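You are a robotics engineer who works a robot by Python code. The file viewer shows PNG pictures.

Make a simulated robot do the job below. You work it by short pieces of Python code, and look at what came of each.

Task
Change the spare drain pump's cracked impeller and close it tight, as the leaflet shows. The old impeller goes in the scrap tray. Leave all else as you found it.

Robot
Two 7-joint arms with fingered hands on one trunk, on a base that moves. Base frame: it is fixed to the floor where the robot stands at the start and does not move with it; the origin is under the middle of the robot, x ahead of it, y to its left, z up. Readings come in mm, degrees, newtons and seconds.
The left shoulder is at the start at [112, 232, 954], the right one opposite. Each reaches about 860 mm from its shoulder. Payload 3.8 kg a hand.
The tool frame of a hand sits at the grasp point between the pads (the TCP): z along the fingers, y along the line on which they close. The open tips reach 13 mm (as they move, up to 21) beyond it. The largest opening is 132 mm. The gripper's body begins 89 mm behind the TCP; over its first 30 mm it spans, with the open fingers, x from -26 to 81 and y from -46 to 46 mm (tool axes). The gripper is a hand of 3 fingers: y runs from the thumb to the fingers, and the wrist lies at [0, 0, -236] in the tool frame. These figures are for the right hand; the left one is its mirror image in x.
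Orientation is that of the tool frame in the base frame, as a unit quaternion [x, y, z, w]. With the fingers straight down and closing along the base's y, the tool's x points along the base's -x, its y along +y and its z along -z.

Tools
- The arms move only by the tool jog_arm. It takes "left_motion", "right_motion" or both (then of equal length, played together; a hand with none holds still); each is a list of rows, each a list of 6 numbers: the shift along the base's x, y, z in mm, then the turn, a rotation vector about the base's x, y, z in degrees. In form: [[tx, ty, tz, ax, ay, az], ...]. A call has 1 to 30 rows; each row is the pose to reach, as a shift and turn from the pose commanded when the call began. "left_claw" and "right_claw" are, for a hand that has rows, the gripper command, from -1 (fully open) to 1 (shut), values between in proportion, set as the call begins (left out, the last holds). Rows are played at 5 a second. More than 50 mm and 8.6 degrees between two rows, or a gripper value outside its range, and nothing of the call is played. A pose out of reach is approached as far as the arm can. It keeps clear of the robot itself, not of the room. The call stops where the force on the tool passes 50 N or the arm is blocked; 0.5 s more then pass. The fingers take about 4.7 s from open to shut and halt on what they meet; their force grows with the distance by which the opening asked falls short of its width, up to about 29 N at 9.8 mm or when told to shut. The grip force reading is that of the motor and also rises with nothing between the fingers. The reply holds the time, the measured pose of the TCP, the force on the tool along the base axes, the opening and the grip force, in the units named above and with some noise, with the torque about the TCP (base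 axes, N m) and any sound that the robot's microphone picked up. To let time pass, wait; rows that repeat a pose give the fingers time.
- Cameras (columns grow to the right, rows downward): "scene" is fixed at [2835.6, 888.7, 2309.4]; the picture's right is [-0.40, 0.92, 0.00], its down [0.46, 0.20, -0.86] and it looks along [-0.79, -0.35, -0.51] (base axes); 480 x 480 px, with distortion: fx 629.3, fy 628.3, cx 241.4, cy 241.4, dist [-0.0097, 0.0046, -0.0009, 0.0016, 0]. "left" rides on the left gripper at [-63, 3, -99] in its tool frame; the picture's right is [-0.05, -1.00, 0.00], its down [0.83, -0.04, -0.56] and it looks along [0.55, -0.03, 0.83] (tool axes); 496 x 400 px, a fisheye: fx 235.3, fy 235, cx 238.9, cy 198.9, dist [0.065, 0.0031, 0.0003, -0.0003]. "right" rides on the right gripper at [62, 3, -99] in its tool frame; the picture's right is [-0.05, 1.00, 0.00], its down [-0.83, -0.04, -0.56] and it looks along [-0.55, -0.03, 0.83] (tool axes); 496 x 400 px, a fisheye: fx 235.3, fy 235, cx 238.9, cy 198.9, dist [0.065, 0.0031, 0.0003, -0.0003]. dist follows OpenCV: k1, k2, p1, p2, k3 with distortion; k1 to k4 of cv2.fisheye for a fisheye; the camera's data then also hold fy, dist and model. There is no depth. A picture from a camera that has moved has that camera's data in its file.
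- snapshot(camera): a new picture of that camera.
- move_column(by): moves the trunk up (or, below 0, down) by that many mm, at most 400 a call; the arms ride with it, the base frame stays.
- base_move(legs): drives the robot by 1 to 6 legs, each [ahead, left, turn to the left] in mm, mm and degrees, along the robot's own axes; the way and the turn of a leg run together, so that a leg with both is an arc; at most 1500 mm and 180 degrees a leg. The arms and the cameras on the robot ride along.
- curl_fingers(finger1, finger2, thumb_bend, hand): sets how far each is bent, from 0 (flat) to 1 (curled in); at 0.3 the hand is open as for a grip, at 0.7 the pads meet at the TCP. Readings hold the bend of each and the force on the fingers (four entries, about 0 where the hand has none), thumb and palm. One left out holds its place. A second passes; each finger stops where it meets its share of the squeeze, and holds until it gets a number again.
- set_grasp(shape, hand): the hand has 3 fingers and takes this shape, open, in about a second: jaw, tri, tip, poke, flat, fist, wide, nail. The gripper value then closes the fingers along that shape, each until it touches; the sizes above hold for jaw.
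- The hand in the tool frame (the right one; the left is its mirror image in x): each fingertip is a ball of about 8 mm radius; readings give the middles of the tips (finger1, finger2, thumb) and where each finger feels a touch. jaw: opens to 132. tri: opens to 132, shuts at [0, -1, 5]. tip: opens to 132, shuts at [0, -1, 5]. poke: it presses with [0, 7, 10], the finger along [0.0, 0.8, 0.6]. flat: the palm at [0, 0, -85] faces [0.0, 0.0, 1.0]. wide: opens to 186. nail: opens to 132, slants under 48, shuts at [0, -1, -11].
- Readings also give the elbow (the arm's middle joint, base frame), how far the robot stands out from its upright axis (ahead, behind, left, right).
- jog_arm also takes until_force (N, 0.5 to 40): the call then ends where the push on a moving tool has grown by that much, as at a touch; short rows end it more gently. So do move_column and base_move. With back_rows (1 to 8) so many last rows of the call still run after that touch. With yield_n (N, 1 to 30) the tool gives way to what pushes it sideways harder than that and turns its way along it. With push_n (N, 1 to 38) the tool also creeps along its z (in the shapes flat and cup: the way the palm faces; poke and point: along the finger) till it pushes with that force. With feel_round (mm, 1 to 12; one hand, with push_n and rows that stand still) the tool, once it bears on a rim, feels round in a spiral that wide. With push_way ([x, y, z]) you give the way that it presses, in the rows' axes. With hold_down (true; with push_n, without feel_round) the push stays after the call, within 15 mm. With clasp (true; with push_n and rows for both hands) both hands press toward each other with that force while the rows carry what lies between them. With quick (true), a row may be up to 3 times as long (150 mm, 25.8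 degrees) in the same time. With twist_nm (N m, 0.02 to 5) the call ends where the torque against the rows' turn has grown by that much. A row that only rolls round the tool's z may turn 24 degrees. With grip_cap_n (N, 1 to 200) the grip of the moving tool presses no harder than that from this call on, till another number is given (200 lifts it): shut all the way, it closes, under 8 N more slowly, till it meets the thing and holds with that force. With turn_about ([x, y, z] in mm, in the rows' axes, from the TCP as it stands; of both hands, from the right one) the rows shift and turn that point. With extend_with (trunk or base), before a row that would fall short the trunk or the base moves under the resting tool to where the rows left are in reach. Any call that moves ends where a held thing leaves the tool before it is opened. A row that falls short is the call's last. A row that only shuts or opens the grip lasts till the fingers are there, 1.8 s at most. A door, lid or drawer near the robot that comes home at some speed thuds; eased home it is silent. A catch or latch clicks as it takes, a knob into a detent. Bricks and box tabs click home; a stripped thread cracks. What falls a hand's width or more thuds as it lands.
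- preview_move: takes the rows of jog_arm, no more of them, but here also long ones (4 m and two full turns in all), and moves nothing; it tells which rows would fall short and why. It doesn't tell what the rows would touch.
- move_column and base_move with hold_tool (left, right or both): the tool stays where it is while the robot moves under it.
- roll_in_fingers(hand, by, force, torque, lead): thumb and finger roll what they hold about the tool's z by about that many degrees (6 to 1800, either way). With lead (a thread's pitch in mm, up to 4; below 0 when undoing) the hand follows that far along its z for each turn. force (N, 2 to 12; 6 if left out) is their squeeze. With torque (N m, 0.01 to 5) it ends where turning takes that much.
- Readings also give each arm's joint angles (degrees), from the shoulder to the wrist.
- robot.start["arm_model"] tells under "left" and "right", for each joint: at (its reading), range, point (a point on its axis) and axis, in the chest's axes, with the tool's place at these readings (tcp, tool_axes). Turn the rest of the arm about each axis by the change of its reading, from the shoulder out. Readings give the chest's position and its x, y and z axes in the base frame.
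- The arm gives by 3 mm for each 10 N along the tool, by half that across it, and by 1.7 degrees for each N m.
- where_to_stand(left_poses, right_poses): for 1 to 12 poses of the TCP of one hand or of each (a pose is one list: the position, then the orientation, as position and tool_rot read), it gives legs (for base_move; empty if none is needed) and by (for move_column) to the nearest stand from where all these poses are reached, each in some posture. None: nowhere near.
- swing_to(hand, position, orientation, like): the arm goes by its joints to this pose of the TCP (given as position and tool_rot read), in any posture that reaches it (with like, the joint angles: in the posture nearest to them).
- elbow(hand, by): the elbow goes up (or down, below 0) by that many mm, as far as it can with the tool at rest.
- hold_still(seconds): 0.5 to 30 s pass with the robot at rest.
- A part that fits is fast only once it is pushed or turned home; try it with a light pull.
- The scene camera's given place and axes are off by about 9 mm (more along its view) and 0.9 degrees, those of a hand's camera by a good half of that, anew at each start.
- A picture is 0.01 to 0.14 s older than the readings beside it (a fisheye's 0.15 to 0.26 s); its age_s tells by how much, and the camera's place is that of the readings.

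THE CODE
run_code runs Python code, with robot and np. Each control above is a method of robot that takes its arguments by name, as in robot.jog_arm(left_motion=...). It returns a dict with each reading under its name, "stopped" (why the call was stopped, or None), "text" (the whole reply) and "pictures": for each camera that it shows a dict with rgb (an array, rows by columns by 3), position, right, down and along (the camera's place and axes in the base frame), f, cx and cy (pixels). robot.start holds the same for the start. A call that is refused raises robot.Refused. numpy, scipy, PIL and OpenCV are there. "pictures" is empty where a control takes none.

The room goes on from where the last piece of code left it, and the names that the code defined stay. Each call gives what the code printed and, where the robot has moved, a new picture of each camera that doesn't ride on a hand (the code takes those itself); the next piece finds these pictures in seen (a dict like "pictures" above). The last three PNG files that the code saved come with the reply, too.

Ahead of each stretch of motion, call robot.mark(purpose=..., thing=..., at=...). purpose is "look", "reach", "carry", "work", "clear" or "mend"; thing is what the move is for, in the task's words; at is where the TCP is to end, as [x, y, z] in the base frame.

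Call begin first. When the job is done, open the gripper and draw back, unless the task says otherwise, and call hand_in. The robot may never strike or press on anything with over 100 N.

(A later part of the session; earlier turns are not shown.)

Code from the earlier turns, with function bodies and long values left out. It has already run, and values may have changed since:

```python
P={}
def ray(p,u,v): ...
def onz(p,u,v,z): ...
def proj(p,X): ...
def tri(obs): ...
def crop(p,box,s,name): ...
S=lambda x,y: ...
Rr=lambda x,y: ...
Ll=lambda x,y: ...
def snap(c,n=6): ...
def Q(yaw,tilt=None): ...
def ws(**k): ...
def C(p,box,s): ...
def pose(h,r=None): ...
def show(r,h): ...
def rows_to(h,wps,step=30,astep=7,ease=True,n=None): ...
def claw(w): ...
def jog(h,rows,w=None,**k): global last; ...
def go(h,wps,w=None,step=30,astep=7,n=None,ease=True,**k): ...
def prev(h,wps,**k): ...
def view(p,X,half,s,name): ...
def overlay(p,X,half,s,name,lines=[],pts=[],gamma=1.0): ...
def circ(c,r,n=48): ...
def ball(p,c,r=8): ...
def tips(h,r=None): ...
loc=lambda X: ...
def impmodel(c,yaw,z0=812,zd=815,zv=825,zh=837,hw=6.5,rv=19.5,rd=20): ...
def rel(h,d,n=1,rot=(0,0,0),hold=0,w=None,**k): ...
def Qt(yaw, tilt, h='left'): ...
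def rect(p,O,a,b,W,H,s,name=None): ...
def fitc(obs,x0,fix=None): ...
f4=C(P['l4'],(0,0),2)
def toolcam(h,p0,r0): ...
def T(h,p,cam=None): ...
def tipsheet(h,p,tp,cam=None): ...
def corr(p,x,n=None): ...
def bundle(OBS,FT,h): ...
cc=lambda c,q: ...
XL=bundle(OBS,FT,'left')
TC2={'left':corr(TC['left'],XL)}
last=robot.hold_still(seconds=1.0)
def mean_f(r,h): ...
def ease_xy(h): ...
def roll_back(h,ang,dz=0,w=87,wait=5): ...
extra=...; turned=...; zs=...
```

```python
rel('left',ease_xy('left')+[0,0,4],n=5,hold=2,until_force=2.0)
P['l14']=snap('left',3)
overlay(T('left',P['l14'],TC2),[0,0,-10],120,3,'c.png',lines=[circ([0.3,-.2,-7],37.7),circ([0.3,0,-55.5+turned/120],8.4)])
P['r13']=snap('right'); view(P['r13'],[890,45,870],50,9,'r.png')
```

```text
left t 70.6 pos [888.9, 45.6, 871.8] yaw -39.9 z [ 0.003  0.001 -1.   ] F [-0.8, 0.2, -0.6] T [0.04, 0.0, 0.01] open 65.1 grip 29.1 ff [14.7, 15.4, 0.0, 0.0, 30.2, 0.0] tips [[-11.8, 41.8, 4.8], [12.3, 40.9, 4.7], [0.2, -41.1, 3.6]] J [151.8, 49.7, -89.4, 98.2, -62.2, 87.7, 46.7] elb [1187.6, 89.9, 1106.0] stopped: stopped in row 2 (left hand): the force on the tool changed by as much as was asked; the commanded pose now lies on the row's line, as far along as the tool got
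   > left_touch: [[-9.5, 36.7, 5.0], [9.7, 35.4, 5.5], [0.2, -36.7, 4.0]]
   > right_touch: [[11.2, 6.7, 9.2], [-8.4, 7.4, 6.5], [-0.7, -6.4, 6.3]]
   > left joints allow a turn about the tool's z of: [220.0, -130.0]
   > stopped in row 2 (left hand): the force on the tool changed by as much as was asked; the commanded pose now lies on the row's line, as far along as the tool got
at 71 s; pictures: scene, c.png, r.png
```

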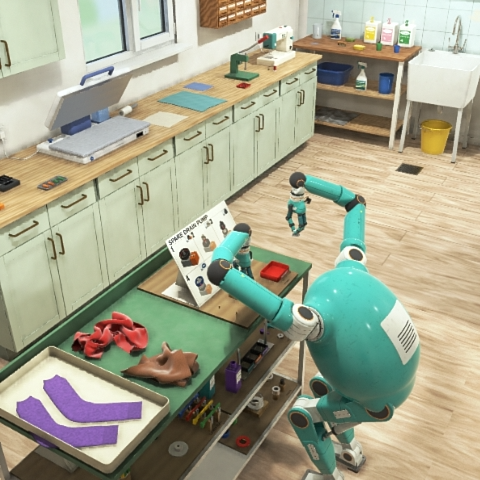

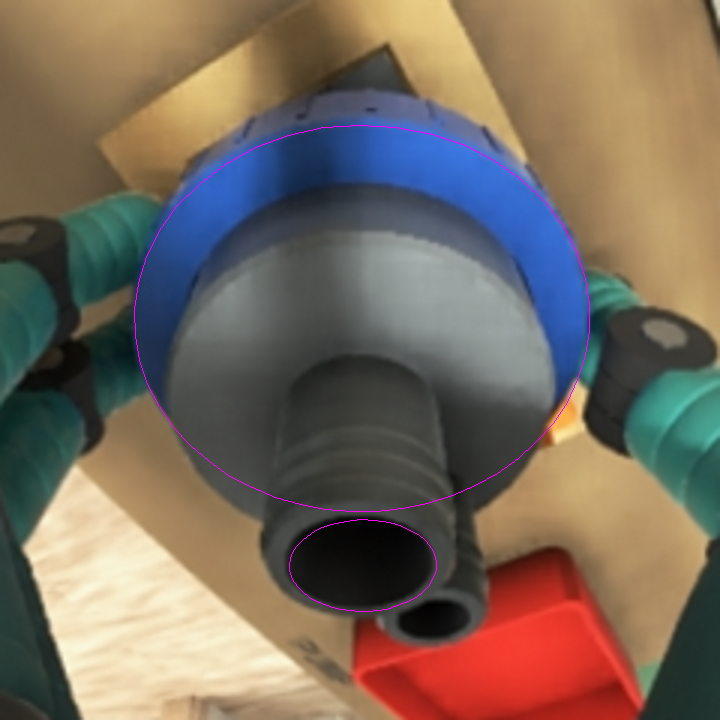

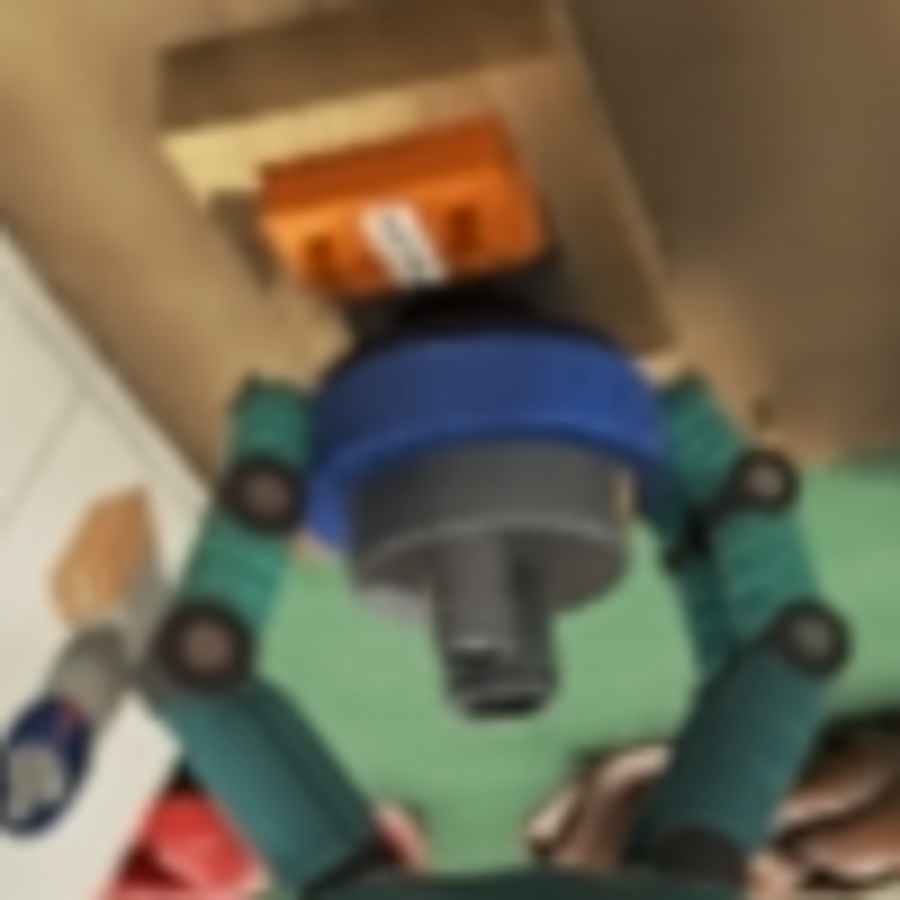

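```python
a=114
rel('left',ease_xy('left')+[0,0,a/120+0.3],n=14,rot=[0,0,a],hold=2,twist_nm=0.8); turned+=a; print(turned)
P['l14']=snap('left',3)
overlay(T('left',P['l14'],TC2),[0,0,-10],120,3,'c.png',lines=[circ([0.3,-.2,-7],37.7),circ([0.3,0,-55.5+turned/120],8.4)])
```

```text
left t 73.8 pos [890.0, 46.5, 871.6] yaw 73.8 z [-0.001  0.002 -1.   ] F [0.8, -0.4, -0.7] T [-0.01, 0.05, -0.03] open 65.0 grip 29.2 ff [15.0, 15.4, 0.0, 0.0, 30.2, 0.0] tips [[-11.8, 41.8, 4.8], [12.3, 40.9, 4.7], [0.2, -41.1, 3.6]] J [155.5, 49.7, -94.5, 98.3, -59.4, 84.5, 158.7] elb [1184.1, 100.3, 1122.0] stopped: None
   > left_mean force: [1.2, -0.31, 0.28]
   > left_touch: [[-8.9, 36.9, 5.2], [10.0, 35.2, 4.8], [-0.6, -37.1, 4.0]]
   > right_mean force: [0.08, 0.15, -0.43]
   > right_touch: [[11.2, 7.2, 9.4], [-9.3, 6.2, 6.2], [-2.0, -6.9, 6.0]]
   > left joints allow a turn about the tool's z of: [340.0, -20.0]
606
at 74 s; pictures: scene, c.png
```

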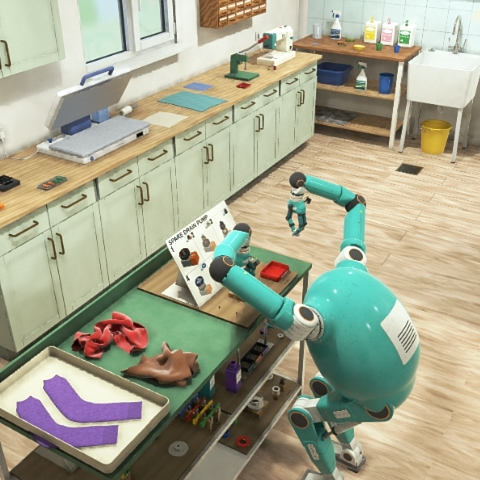

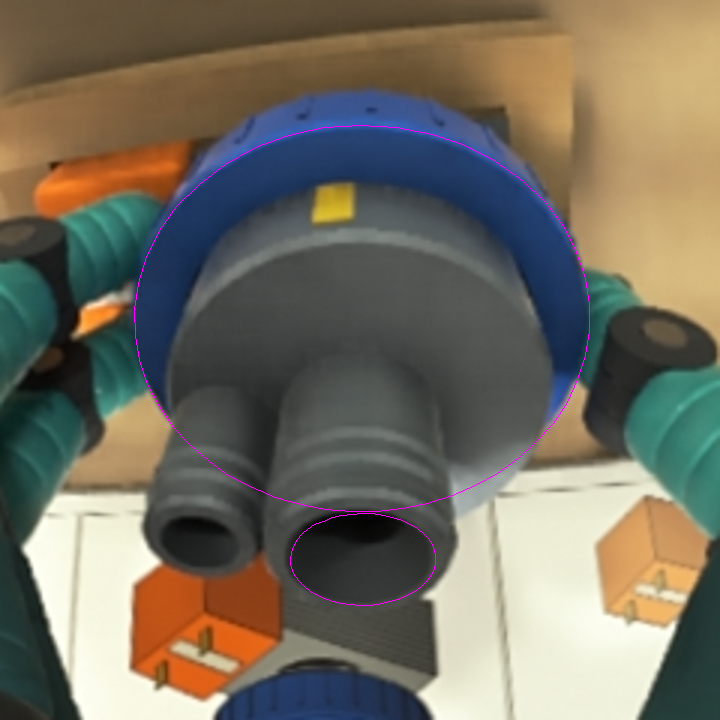

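```python
rel('left',ease_xy('left')+[0,0,4],n=5,hold=2,until_force=2.5)
P['l14']=snap('left',3)
overlay(T('left',P['l14'],TC2),[0,0,-10],120,3,'c.png',lines=[circ([0.3,-.2,-7],37.7),circ([0.3,0,-55.5+turned/120],8.4)])
```

```text
left t 75.0 pos [890.0, 46.5, 871.7] yaw 73.8 z [-0.001  0.002 -1.   ] F [-0.1, 0.8, 0.0] T [0.0, -0.03, 0.01] open 65.0 grip 28.7 ff [15.2, 15.7, 0.0, 0.1, 29.9, 0.0] tips [[-11.8, 41.8, 4.8], [12.3, 40.9, 4.7], [0.2, -41.1, 3.6]] J [155.5, 49.7, -94.4, 98.3, -59.4, 84.5, 158.7] elb [1183.3, 95.8, 1122.1] stopped: stopped in row 4 (left hand): the force on the tool changed by as much as was asked; the commanded pose now lies on the row's line, as far along as the tool got
   > left_touch: [[-9.7, 36.8, 5.0], [10.2, 36.9, 5.0], [0.1, -36.9, 4.2]]
   > right_touch: [[10.5, 6.9, 8.3], [-8.7, 7.3, 6.1], [-0.4, -7.1, 6.1]]
   > left joints allow a turn about the tool's z of: [340.0, -20.0]
   > stopped in row 4 (left hand): the force on the tool changed by as much as was asked; the commanded pose now lies on the row's line, as far along as the tool got
at 75 s; pictures: scene, c.png
```

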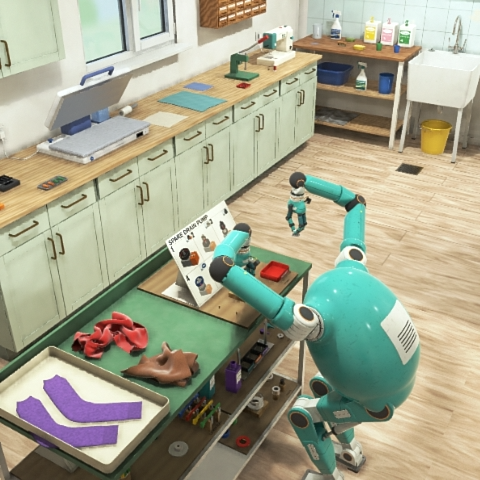

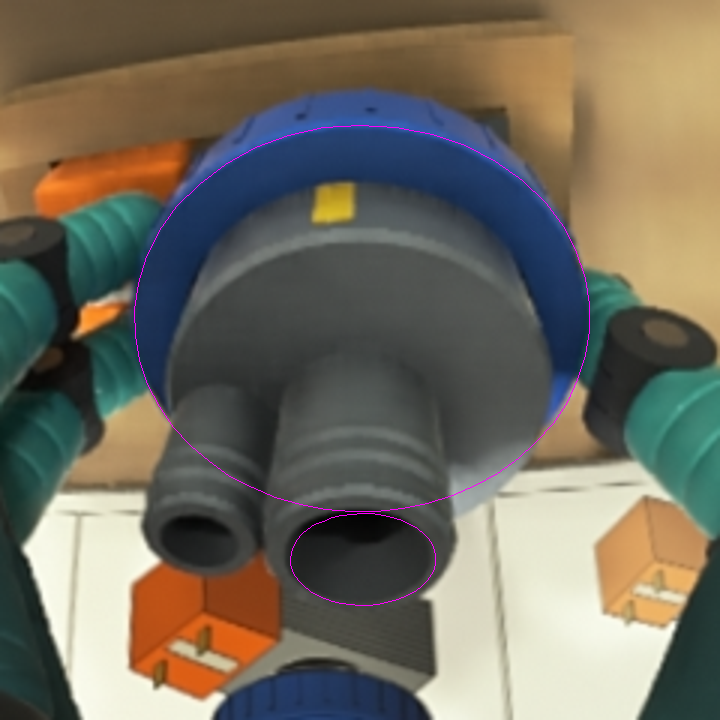

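```python
roll_back('left',-312,dz=0.2)
rel('left',[0,0,0],n=1,hold=3,w=0)
a=160
rel('left',[0,0,a/120+1.0],n=19,rot=[0,0,a],hold=2,twist_nm=0.8); turned+=a; print(turned)
P['l15']=snap('left',3)
overlay(T('left',P['l15'],TC2),[0,0,-10],120,3,'c.png',lines=[circ([0.3,-.2,-7],37.7),circ([0.3,0,-55.5+turned/120],8.4)])
P['r13']=snap('right'); view(P['r13'],[890,45,870],50,9,'r.png')
```

```text
left t 80.8 pos [890.3, 46.9, 872.0] yaw 122.0 z [ 0.006 -0.001 -1.   ] F [-0.2, 0.0, -0.6] T [0.02, -0.02, 0.01] open 84.0 grip 0.0 ff [0.0, 0.0, 0.0, 0.0, 0.0, 0.0] tips [[-12.5, 51.3, 4.4], [11.7, 51.3, 4.3], [0.1, -53.1, 4.0]] J [135.1, 46.2, -65.4, 98.0, -74.2, 103.7, -145.0] elb [1178.3, 60.1, 1029.1] stopped: None
   > right_touch: [[11.6, 7.7, 8.6], [-8.7, 6.4, 5.9], [-0.8, -7.1, 6.1]]
   > left joints allow a turn about the tool's z of: [30.0, -330.0]
left t 82.8 pos [890.3, 46.6, 871.6] yaw 121.9 z [ 0.003 -0.002 -1.   ] F [0.4, -0.8, -0.8] T [-0.03, 0.02, 0.01] open 65.5 grip 29.2 ff [14.6, 14.4, 0.0, 0.0, 28.3, 0.0] tips [[-11.9, 40.8, 4.4], [12.3, 41.3, 4.6], [0.5, -42.5, 4.3]] J [135.0, 46.2, -65.4, 98.0, -74.2, 103.6, -145.1] elb [1182.6, 58.9, 1029.5] stopped: None
   > left_mean force: [-0.21, -0.28, 0.11]
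   > left_touch: [[-11.3, 36.9, 4.7], [9.8, 36.0, 5.1], [-0.5, -36.5, 3.7]]
   > right_mean force: [-0.04, 0.02, -0.04]
   > right_touch: [[10.9, 7.9, 8.7], [-9.4, 7.0, 6.3], [-1.0, -7.0, 6.8]]
   > left joints allow a turn about the tool's z of: [30.0, -330.0]
left t 87.1 pos [890.4, 47.9, 875.3] yaw -77.6 z [-0.005  0.004 -1.   ] F [-1.8, -1.0, 0.4] T [0.0, -0.04, 0.04] open 65.0 grip 29.2 ff [14.4, 14.3, 0.1, 0.0, 31.1, 0.0] tips [[-11.9, 40.8, 4.4], [11.4, 40.7, 4.7], [0.5, -42.5, 4.3]] J [147.4, 49.7, -82.7, 98.2, -65.1, 91.7, 10.8] elb [1187.4, 81.2, 1086.4] stopped: None
   > left_mean force: [-2.29, -0.27, -0.45]
   > left_touch: [[-10.8, 35.9, 4.9], [10.0, 36.1, 5.0], [-1.7, -36.8, 3.7]]
   > right_mean force: [0.02, 0.26, -0.02]
   > right_touch: [[10.5, 6.8, 9.4], [-9.4, 6.3, 6.2], [-0.9, -6.8, 6.2]]
   > left joints allow a turn about the tool's z of: [190.0, -170.0]
766
at 87 s; pictures: scene, c.png, r.png
```

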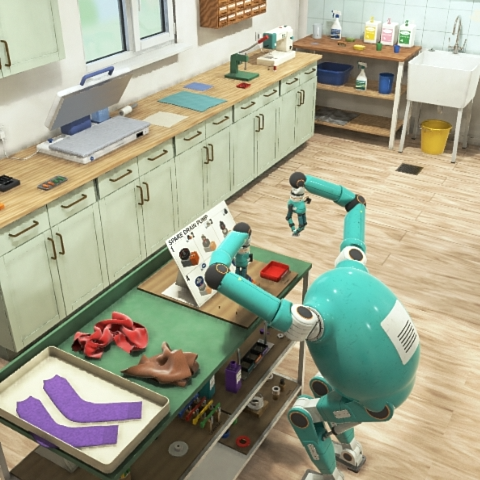

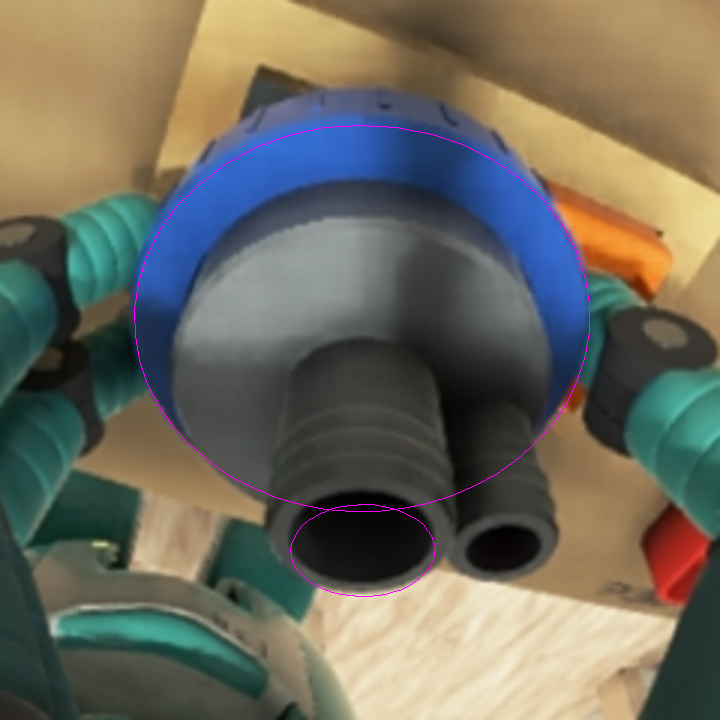

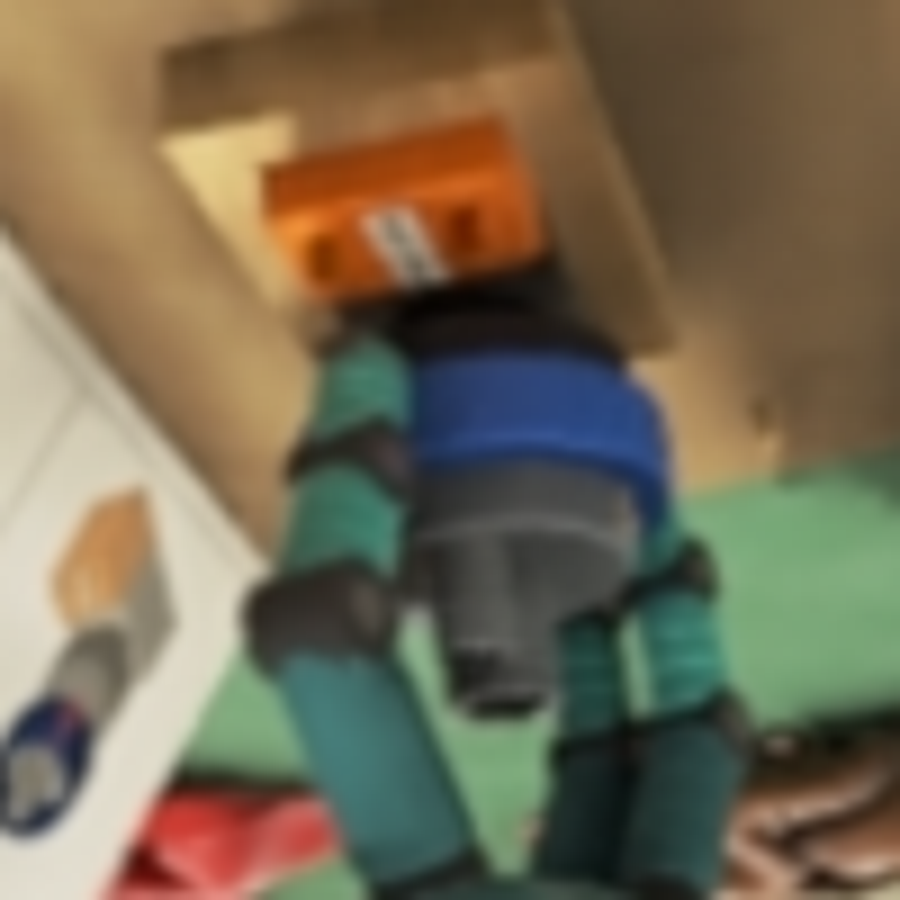

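```python
print('gloves',[onz(corr(P['l4'],XL),*f4(*q)[1:],802).round() for q in [(688,400),(630,447),(760,352),(830,312),(520,480)]])
print('board edge',[onz(corr(P['l4'],XL),*f4(*q)[1:],807).round() for q in [(637,52),(520,180),(432,320)]])
robot.mark(purpose='carry',thing='blue ring of the pump',at=[1140,55,816])
rel('left',[-0.6,-0.1,20],n=7,until_force=3.5)
if last['stopped'] is None:
    P['l16']=snap('left',1)
    overlay(T('left',P['l16'],TC2),[0,0,-10],120,3,'c.png',lines=[circ([0.3,-.2,-7],37.7)])
P['r13']=snap('right',2); view(P['r13'],[890,45,870],50,9,'r.png')
```

```text
gloves [array([1319.,  -67.,  802.]), array([1315., -156.,  802.]), array([1338.,   16.,  802.]), array([1365.,   86.,  802.]), array([1236., -266.,  802.])]
board edge [array([1085.,  154.,  807.]), array([1064.,   51.,  807.]), array([1055.,  -81.,  807.])]
left t 89.0 pos [887.8, 48.1, 895.6] yaw -78.0 z [-0.004  0.001 -1.   ] F [0.3, -0.7, -0.4] T [-0.01, 0.0, 0.0] open 65.0 grip 29.2 ff [15.3, 15.2, 0.0, 0.0, 30.0, 0.0] tips [[-11.9, 40.8, 4.4], [12.5, 41.0, 4.3], [0.5, -42.5, 4.3]] J [148.9, 49.2, -81.6, 95.7, -63.6, 94.2, 9.7] elb [1185.2, 85.9, 1095.4] stopped: None
   > left_touch: [[-10.8, 35.9, 5.0], [10.5, 35.8, 5.8], [-1.3, -36.8, 3.6]]
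   > right_touch: [[11.1, 6.7, 8.8], [-9.6, 6.7, 6.2], [-0.7, -6.7, 6.1]]
   > left joints allow a turn about the tool's z of: [180.0, -170.0]
at 89 s; pictures: scene, c.png, r.png
```

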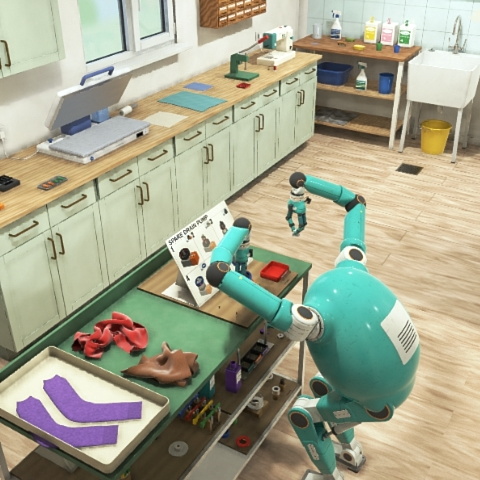

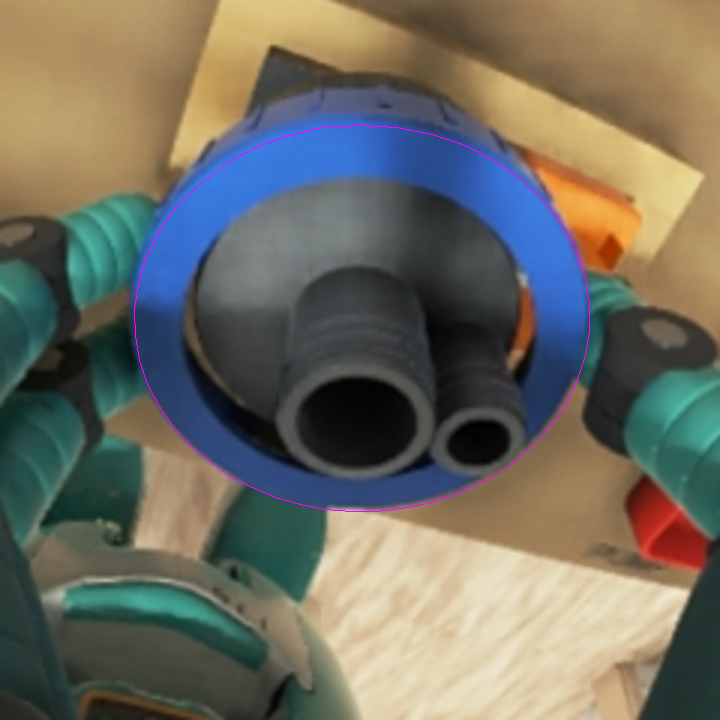

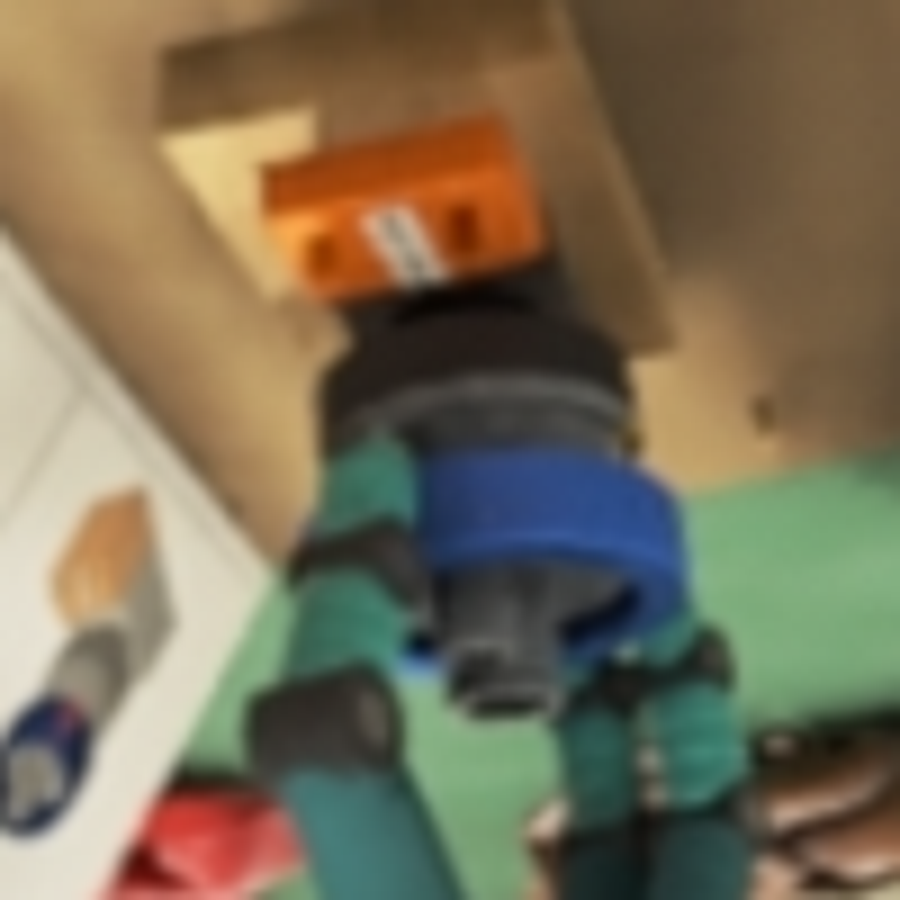

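```python
go('left',[([886,48,925],None),([890,48,950],None),([930,49,958],None),([1090,54,920],None),([1135,55,865],None),([1140,55,826],Q(-78))],step=26)
rel('left',[0,0,-22],n=11,until_force=2.5)
P['l17']=snap('left',3); crop(P['l17'],(0,0,496,400),2,'l.png')
```

```text
left t 92.8 pos [1142.2, 54.9, 824.9] yaw -78.1 z [ 0.002 -0.001 -1.   ] F [0.4, -0.3, -0.4] T [0.02, -0.02, 0.02] open 65.0 grip 29.3 ff [15.1, 15.1, 0.1, 0.1, 29.8, 0.0] tips [[-11.9, 40.8, 4.4], [12.5, 41.0, 4.3], [0.5, -42.5, 4.3]] J [137.8, 94.8, -84.1, 125.5, -69.8, 91.2, -9.5] elb [1406.8, 186.9, 1045.9] stopped: None
   > left_touch: [[-10.6, 36.1, 4.8], [9.7, 35.5, 5.4], [-0.6, -36.1, 3.2]]
   > right_touch: [[10.7, 6.3, 8.6], [-8.9, 7.0, 5.7], [-0.8, -7.1, 5.6]]
   > left joints allow a turn about the tool's z of: [160.0, -180.0]
left t 94.8 pos [1141.9, 55.2, 813.5] yaw -78.1 z [ 0.    -0.003 -1.   ] F [0.0, -0.2, 0.7] T [0.0, -0.05, 0.0] open 65.0 grip 29.1 ff [15.8, 15.2, 0.1, 0.1, 29.8, 0.0] tips [[-11.9, 40.8, 4.4], [12.5, 41.0, 4.3], [0.5, -42.5, 4.3]] J [136.4, 94.8, -84.4, 126.2, -71.0, 89.9, -9.2] elb [1406.6, 187.4, 1041.9] stopped: stopped in row 7 (left hand): the force on the tool changed by as much as was asked; the commanded pose now lies on the row's line, as far along as the tool got
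   > left_touch: [[-10.9, 37.2, 6.1], [10.5, 35.1, 4.6], [-1.1, -35.7, 4.0]]
   > right_touch: [[11.3, 7.1, 8.9], [-9.5, 6.7, 6.6], [-0.8, -7.1, 5.6]]
   > left joints allow a turn about the tool's z of: [160.0, -180.0]
   > stopped in row 7 (left hand): the force on the tool changed by as much as was asked; the commanded pose now lies on the row's line, as far along as the tool got
at 95 s; pictures: scene, l.png
```

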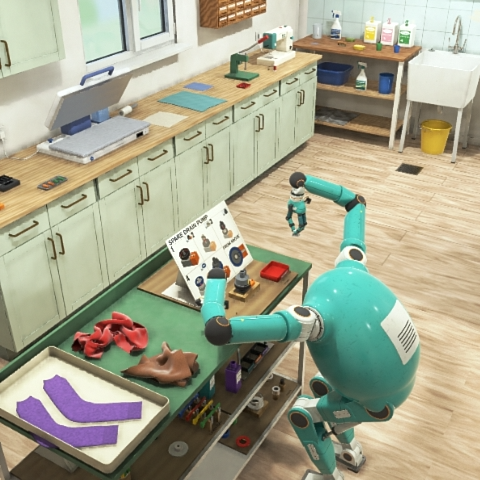

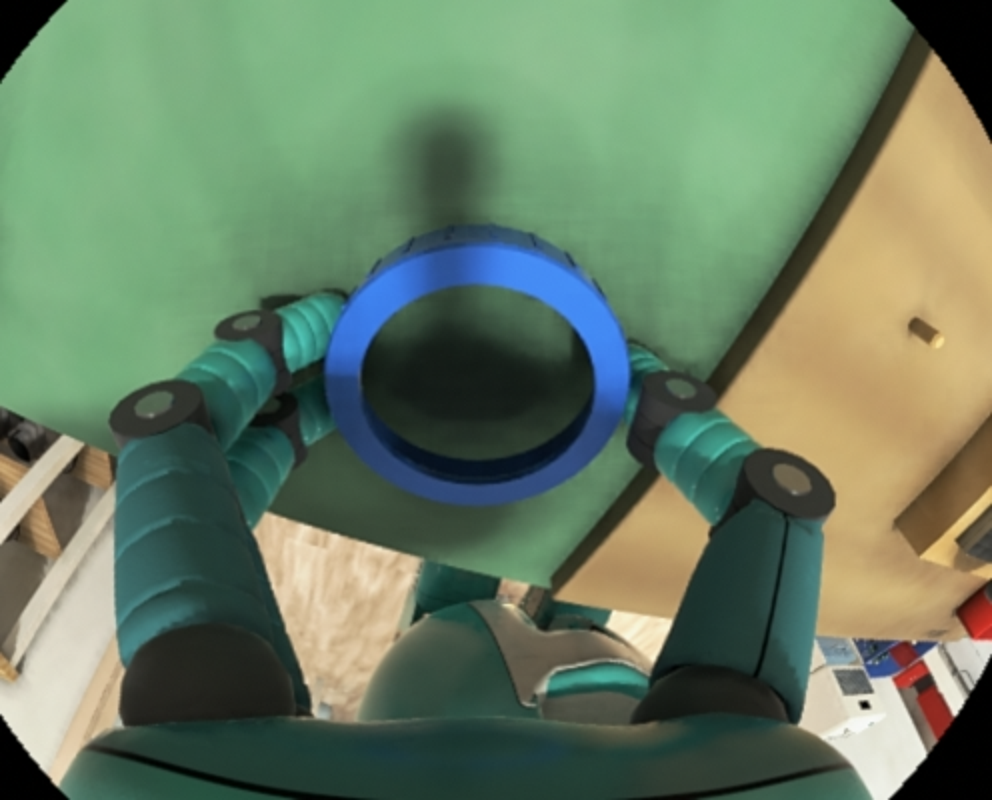

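```python
RINGPOS=pose('left')[0].copy()
robot.mark(purpose='clear',thing='blue ring of the pump',at=[1141,55,860])
rel('left',[0,0,0.5],n=1,hold=3,w=88)
robot.mark(purpose='reach',thing='pump housing',at=[889,46.5,888])
rows=rows_to('left',[([1141,55,850],None),([1080,54,925],Q(-40)),([940,48,955],Q(25)),([889,46.5,940],Q(45))],step=32,astep=7.5)
jog('left',rows+[rows[-1]]*2,w=80)
P['l18']=snap('left',4); crop(P['l18'],(0,0,496,400),2,'l.png')
c18=overlay(T('left',P['l18'],TC2),[0,0,45],90,5,'c.png',lines=[circ([0.3,0,17.5],8.4),circ([0.3,0,45],28.3)])
```

```text
left t 96.9 pos [1142.3, 54.2, 815.3] yaw -78.1 z [-0.001 -0.002 -1.   ] F [0.5, -0.2, 0.1] T [-0.01, 0.03, 0.0] open 83.9 grip 0.0 ff [0.1, 0.1, 0.1, 0.0, 0.1, 0.0] tips [[-12.1, 51.1, 5.0], [11.9, 52.1, 5.8], [-0.4, -53.0, 4.9]] J [136.5, 95.0, -84.3, 126.2, -70.9, 90.0, -9.3] elb [1409.7, 190.7, 1040.0] stopped: None
   > left_mean force: [0.21, 0.28, 0.12]
   > right_mean force: [-0.07, -0.02, -0.01]
   > right_touch: [[10.7, 6.6, 8.4], [-8.9, 6.4, 6.3], [0.1, -6.8, 5.9]]
   > left joints allow a turn about the tool's z of: [160.0, -180.0]
left t 101.7 pos [889.5, 46.4, 938.3] yaw 44.9 z [-0.004  0.005 -1.   ] F [-0.5, 0.1, 0.4] T [-0.05, 0.0, 0.02] open 77.6 grip 0.0 ff [0.1, 0.0, 0.0, 0.1, 0.0, 0.0] tips [[-12.4, 46.7, 5.3], [12.2, 46.6, 4.6], [-0.7, -48.3, 4.2]] J [157.0, 48.8, -87.0, 90.5, -57.1, 95.0, 128.4] elb [1180.0, 103.7, 1132.9] stopped: None
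   > left_mean force: [-0.03, 0.24, 0.32]
   > right_mean force: [0.07, -0.18, 0.18]
   > right_touch: [[11.4, 7.0, 9.5], [-8.7, 7.5, 5.9], [-0.3, -7.6, 5.5]]
   > left joints allow a turn about the tool's z of: [310.0, -50.0]
at 102 s; pictures: scene, l.png, c.png
```

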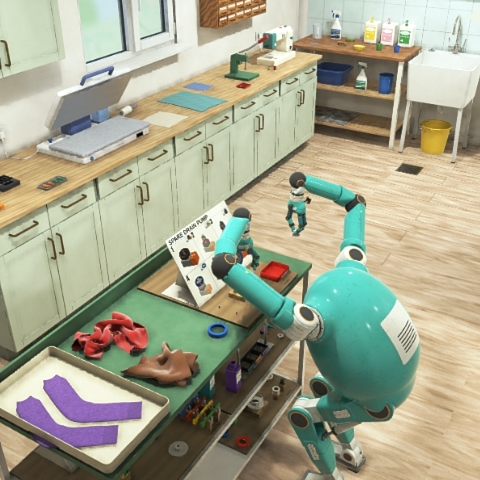

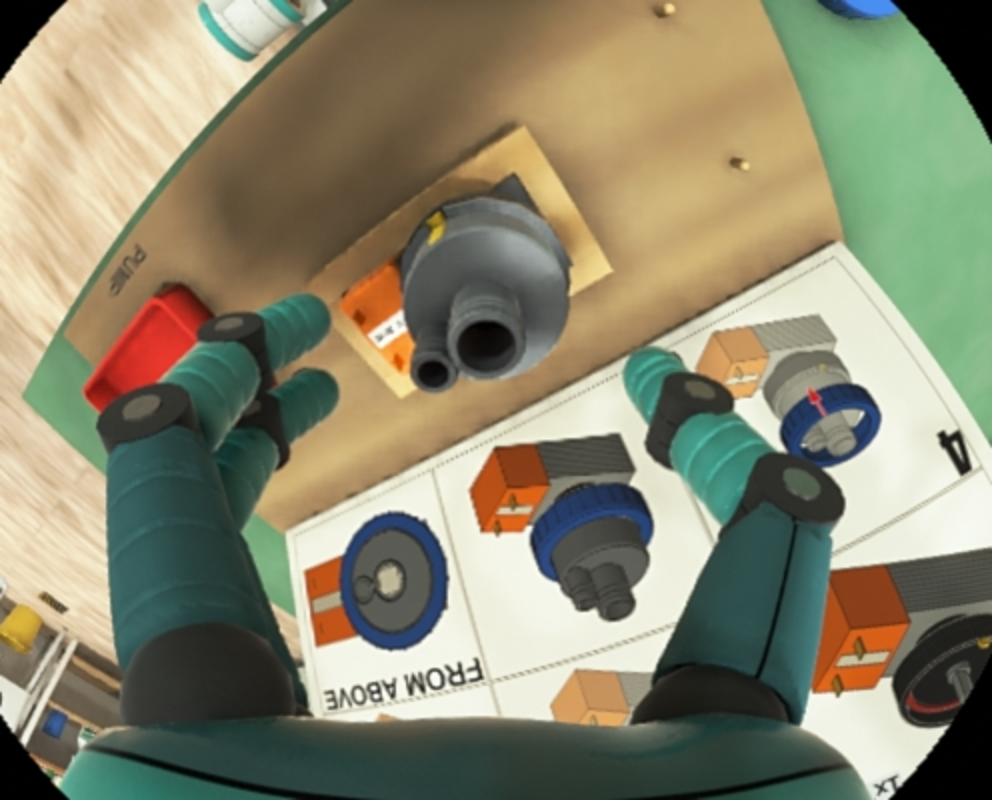

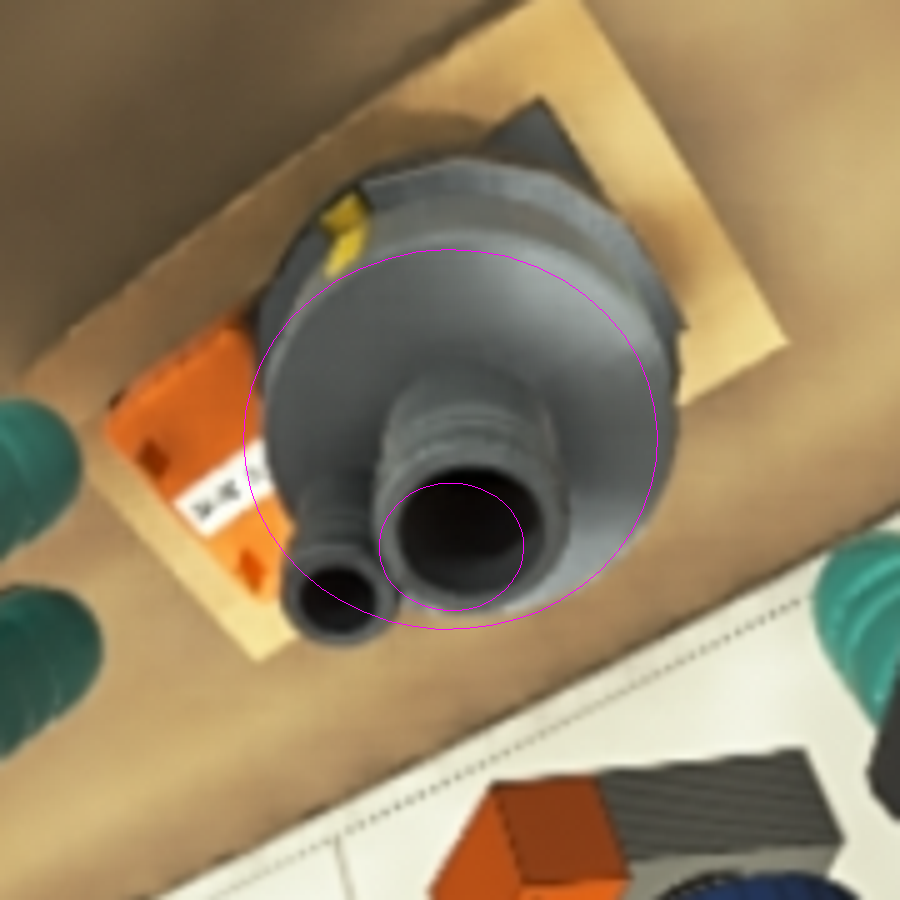

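```python
for z in (15.5,17.5,19.5): print(fitc([c18(*a) for a in [(398,530),(470,465),(542,528),(470,592)]],[0,0,z,8],fix={2:z}))
d=pose('left')[1].apply([-2.0,-2.0,0])
rel('left',[d[0],d[1],-52],n=5,hold=2,w=74)
P['l19']=snap('left',4)
c19=overlay(T('left',P['l19'],TC2),[0,0,0],90,5,'c.png',lines=[circ([0.3,0,-34.5],8.4),circ([0.3,0,-7],28.3)])
```

```text
(array([-3.3, -1.9, 15.5,  8.1]), np.float64(0.02))
(array([-2.2, -2. , 17.5,  8.2]), np.float64(0.02))
(array([-1.2, -2.1, 19.5,  8.4]), np.float64(0.02))
left t 103.2 pos [890.6, 48.5, 887.3] yaw 44.9 z [-0.002  0.006 -1.   ] F [0.8, -0.1, -0.2] T [0.01, -0.06, -0.02] open 72.9 grip 0.1 ff [0.0, 0.0, 0.0, 0.0, 0.1, 0.0] tips [[-12.2, 46.0, 4.8], [11.9, 44.0, 5.4], [-0.3, -46.7, 3.9]] J [152.8, 49.9, -88.5, 96.7, -60.7, 89.4, 130.7] elb [1185.7, 95.5, 1110.8] stopped: None
   > left_mean force: [-0.42, -0.42, -0.03]
   > right_mean force: [0.23, 0.04, 0.29]
   > right_touch: [[11.2, 6.5, 8.3], [-9.0, 7.4, 5.9], [-1.0, -7.0, 6.0]]
   > left joints allow a turn about the tool's z of: [310.0, -50.0]
at 103 s; pictures: scene, c.png
```

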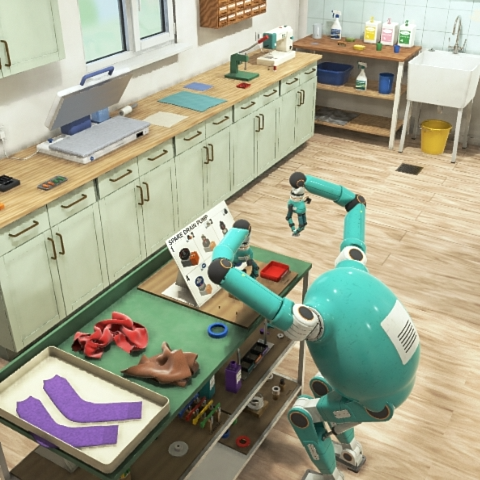

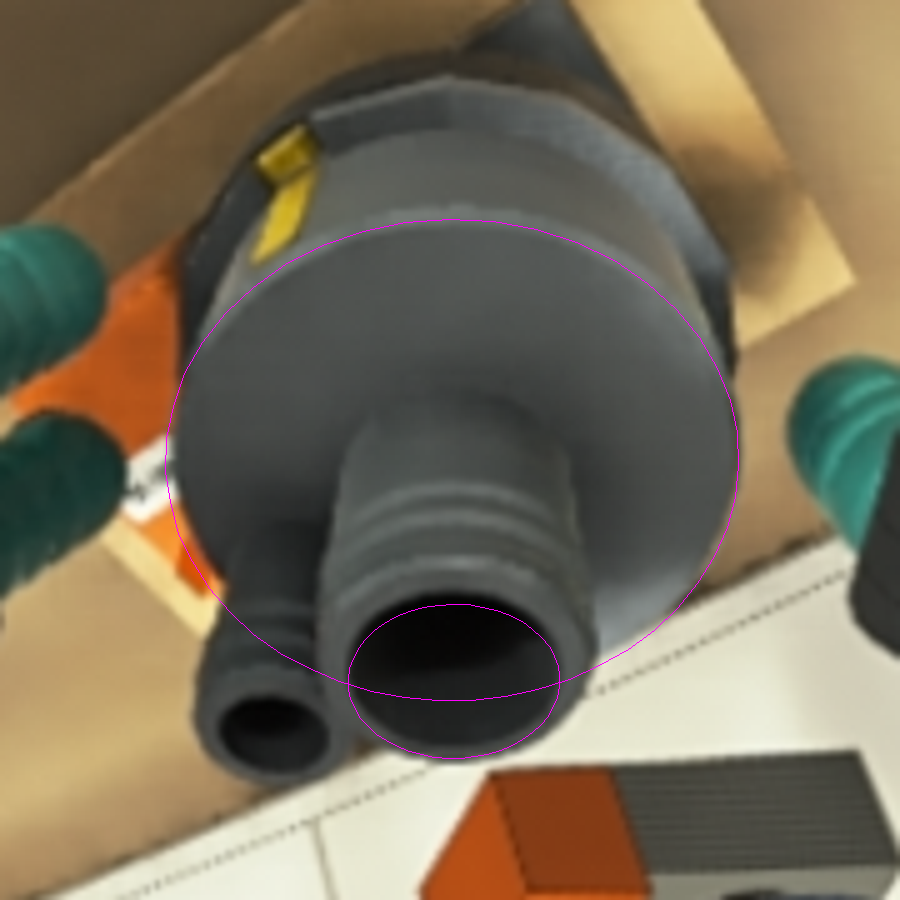

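```python
d=pose('left')[1].apply([-0.4,-0.2,0])
rel('left',d,n=1,hold=7,w=0,grip_cap_n=20)
P['h0']=snap('left',6); H0=last; HPOS=pose('left')
P['r14']=snap('right',4)
overlay(T('left',P['h0'],TC2),[0,0,0],110,4,'b.png')
robot.mark(purpose='carry',thing='pump housing',at=[980,112,835])
rel('left',[0,0,10],n=8,hold=2,until_force=3.5)
P['h1']=snap('left',4)
overlay(T('left',P['h1'],TC2),[0,0,0],110,4,'c.png')
P['r15']=snap('right',4); view(P['r15'],[890,45,870],50,9,'r.png')
```

```text
left t 106.2 pos [890.7, 48.3, 887.7] yaw 44.9 z [-0.003  0.007 -1.   ] F [-0.3, -0.9, 0.3] T [0.04, 0.02, 0.0] open 47.9 grip 20.0 ff [9.8, 9.2, 0.0, 0.0, 18.6, 0.0] tips [[-12.0, 32.0, 4.2], [11.1, 32.3, 4.6], [-0.7, -32.2, 4.3]] J [152.8, 49.9, -88.5, 96.6, -60.7, 89.4, 130.7] elb [1185.7, 95.5, 1110.8] stopped: None
   > left_mean force: [0.22, -0.46, -0.06]
   > left_touch: [[-10.2, 26.4, 6.4], [9.3, 28.1, 5.5], [-0.8, -25.2, 4.1]]
   > right_mean force: [-0.28, 0.11, 0.24]
   > right_touch: [[11.4, 6.5, 9.0], [-9.5, 6.8, 6.0], [-0.9, -7.5, 6.2]]
   > left joints allow a turn about the tool's z of: [310.0, -50.0]
left t 108.4 pos [891.1, 49.1, 898.1] yaw 44.9 z [-0.003  0.007 -1.   ] F [0.1, 0.4, -0.5] T [0.03, 0.0, 0.0] open 47.9 grip 20.0 ff [10.0, 9.1, 0.0, 0.0, 18.4, 0.1] tips [[-12.0, 32.0, 4.2], [11.1, 32.3, 4.6], [-0.7, -32.2, 4.3]] J [153.5, 50.0, -88.0, 95.8, -60.1, 90.5, 130.3] elb [1186.9, 94.2, 1116.6] stopped: None
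   > left_mean force: [0.32, 0.24, -0.19]
   > left_touch: [[-10.3, 27.0, 6.1], [8.8, 27.6, 7.0], [-0.4, -26.1, 4.2]]
   > right_mean force: [0.45, -0.19, -0.34]
   > right_touch: [[11.5, 7.2, 8.7], [-9.1, 6.9, 6.1], [-2.1, -7.4, 6.5]]
   > left joints allow a turn about the tool's z of: [310.0, -50.0]
at 108 s; pictures: scene, b.png, c.png, r.png
```

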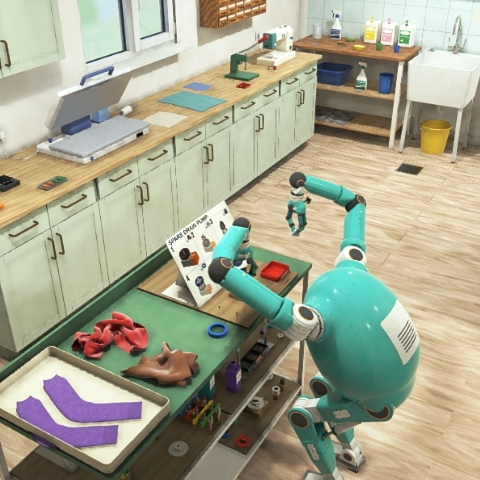

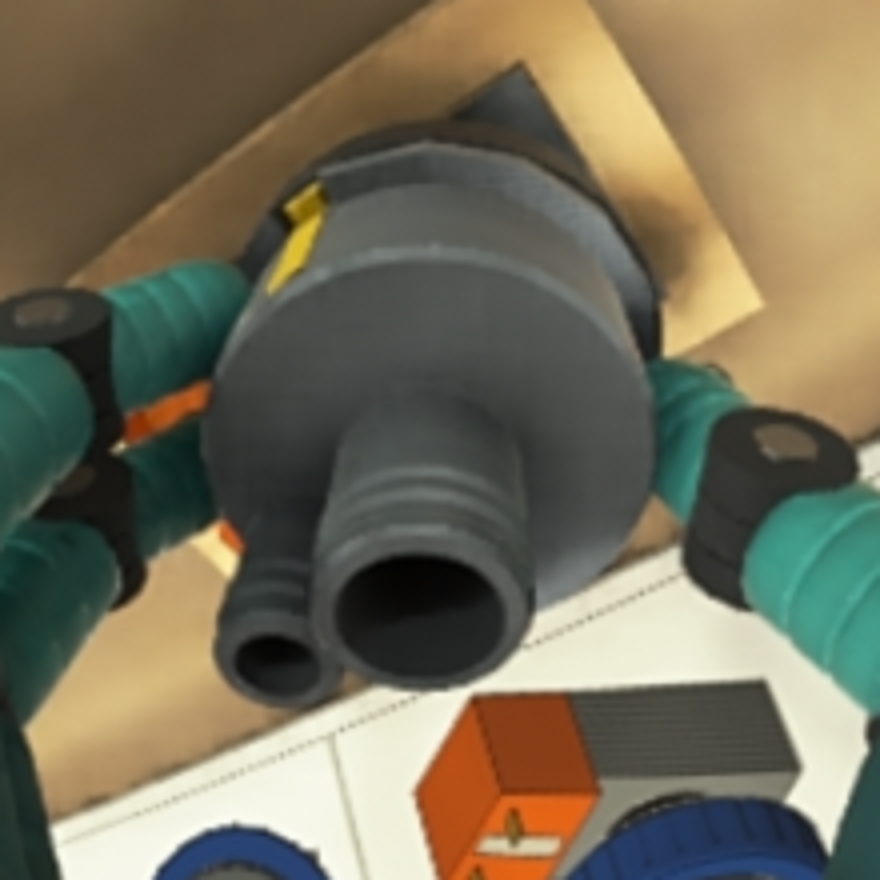

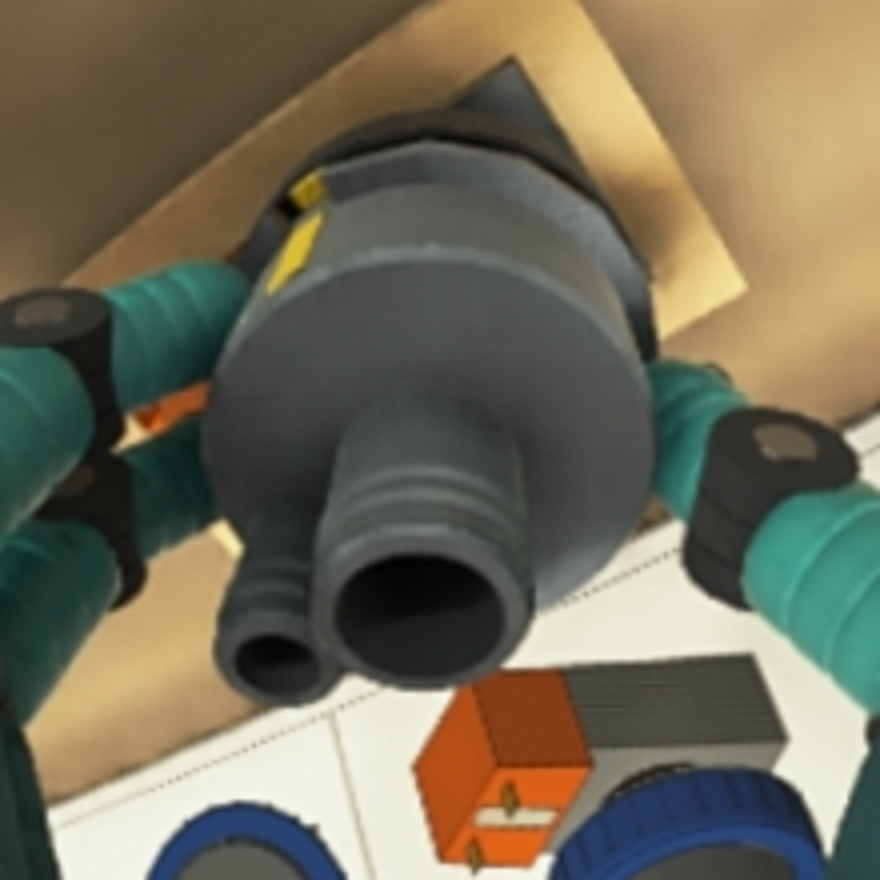

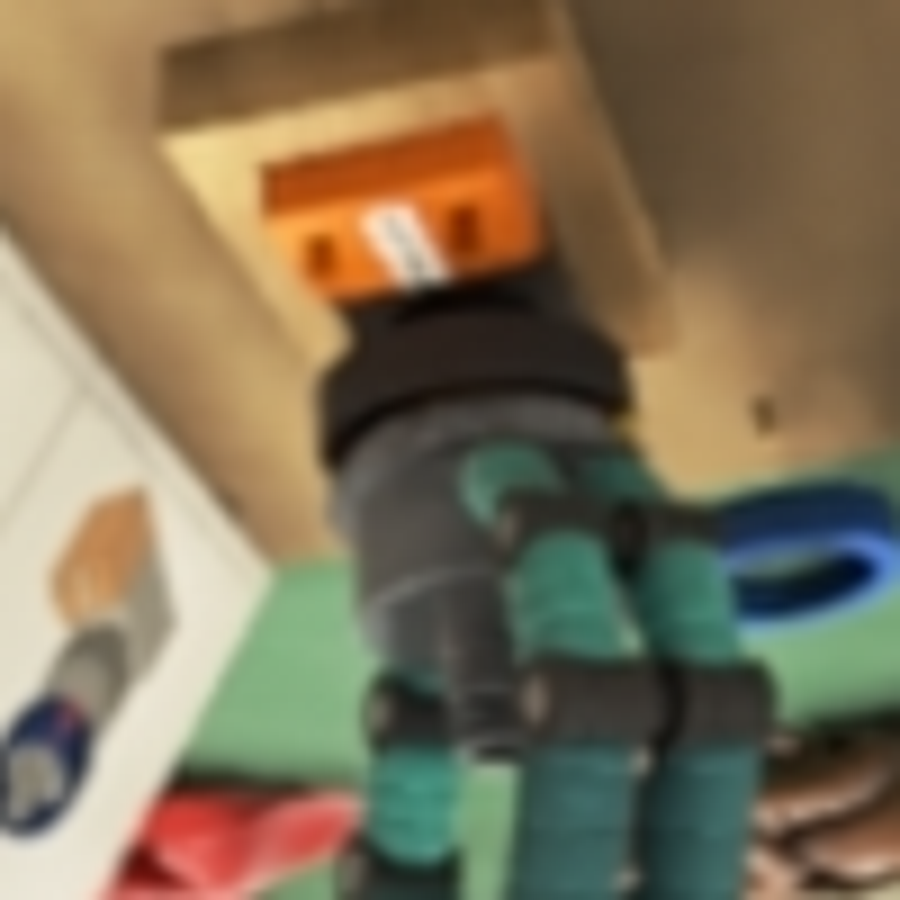

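```python
go('left',[([890.8,48.7,928],None),([905,60,938],None),([962,105,915],None),([978,118,880],None),([978,118,851],None)],step=22)
P['r16']=snap('right',4); view(P['r16'],[890,45,870],50,9,'r.png')
rel('left',[0,0,-24],n=12,until_force=2.0)
P['h2']=snap('left',4); crop(P['h2'],(0,0,496,400),2,'l.png')
view(P['h2'],[890,47,865],45,10,'c.png')
```

```text
left t 111.1 pos [977.5, 116.5, 849.3] yaw 44.9 z [-0.003  0.007 -1.   ] F [0.4, -0.4, 0.1] T [0.01, 0.02, 0.02] open 47.9 grip 19.9 ff [9.9, 9.1, 0.0, 0.0, 18.4, 0.0] tips [[-12.0, 32.0, 4.2], [11.1, 32.3, 4.6], [-0.7, -32.2, 4.3]] J [147.6, 66.3, -83.6, 124.1, -63.2, 86.4, 141.4] elb [1274.8, 105.5, 1088.2] stopped: None
   > left_touch: [[-10.2, 27.9, 6.5], [9.1, 28.2, 6.0], [1.2, -26.0, 3.4]]
   > right_touch: [[11.0, 7.7, 9.1], [-9.0, 6.6, 5.9], [-1.2, -6.9, 5.8]]
   > left joints allow a turn about the tool's z of: [320.0, -40.0]
left t 113.3 pos [978.4, 116.3, 836.3] yaw 44.9 z [-0.003  0.007 -1.   ] F [0.6, 0.7, 1.0] T [0.04, 0.04, 0.0] open 47.9 grip 20.5 ff [11.2, 10.6, 0.1, 0.1, 19.9, 0.0] tips [[-11.7, 31.4, 4.3], [11.1, 32.3, 4.6], [-0.3, -32.7, 3.8]] J [146.3, 66.2, -84.1, 125.4, -64.8, 85.1, 142.2] elb [1276.9, 104.1, 1087.1] stopped: stopped in row 9 (left hand): the force on the tool changed by as much as was asked; the commanded pose now lies on the row's line, as far along as the tool got
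   > left_touch: [[-10.2, 26.7, 5.6], [9.0, 27.5, 5.8], [-0.1, -26.9, 3.8]]
   > right_touch: [[11.4, 6.1, 9.4], [-7.8, 6.7, 6.5], [-0.7, -6.8, 6.0]]
   > left joints allow a turn about the tool's z of: [320.0, -30.0]
   > stopped in row 9 (left hand): the force on the tool changed by as much as was asked; the commanded pose now lies on the row's line, as far along as the tool got
at 113 s; pictures: scene, r.png, l.png, c.png
```

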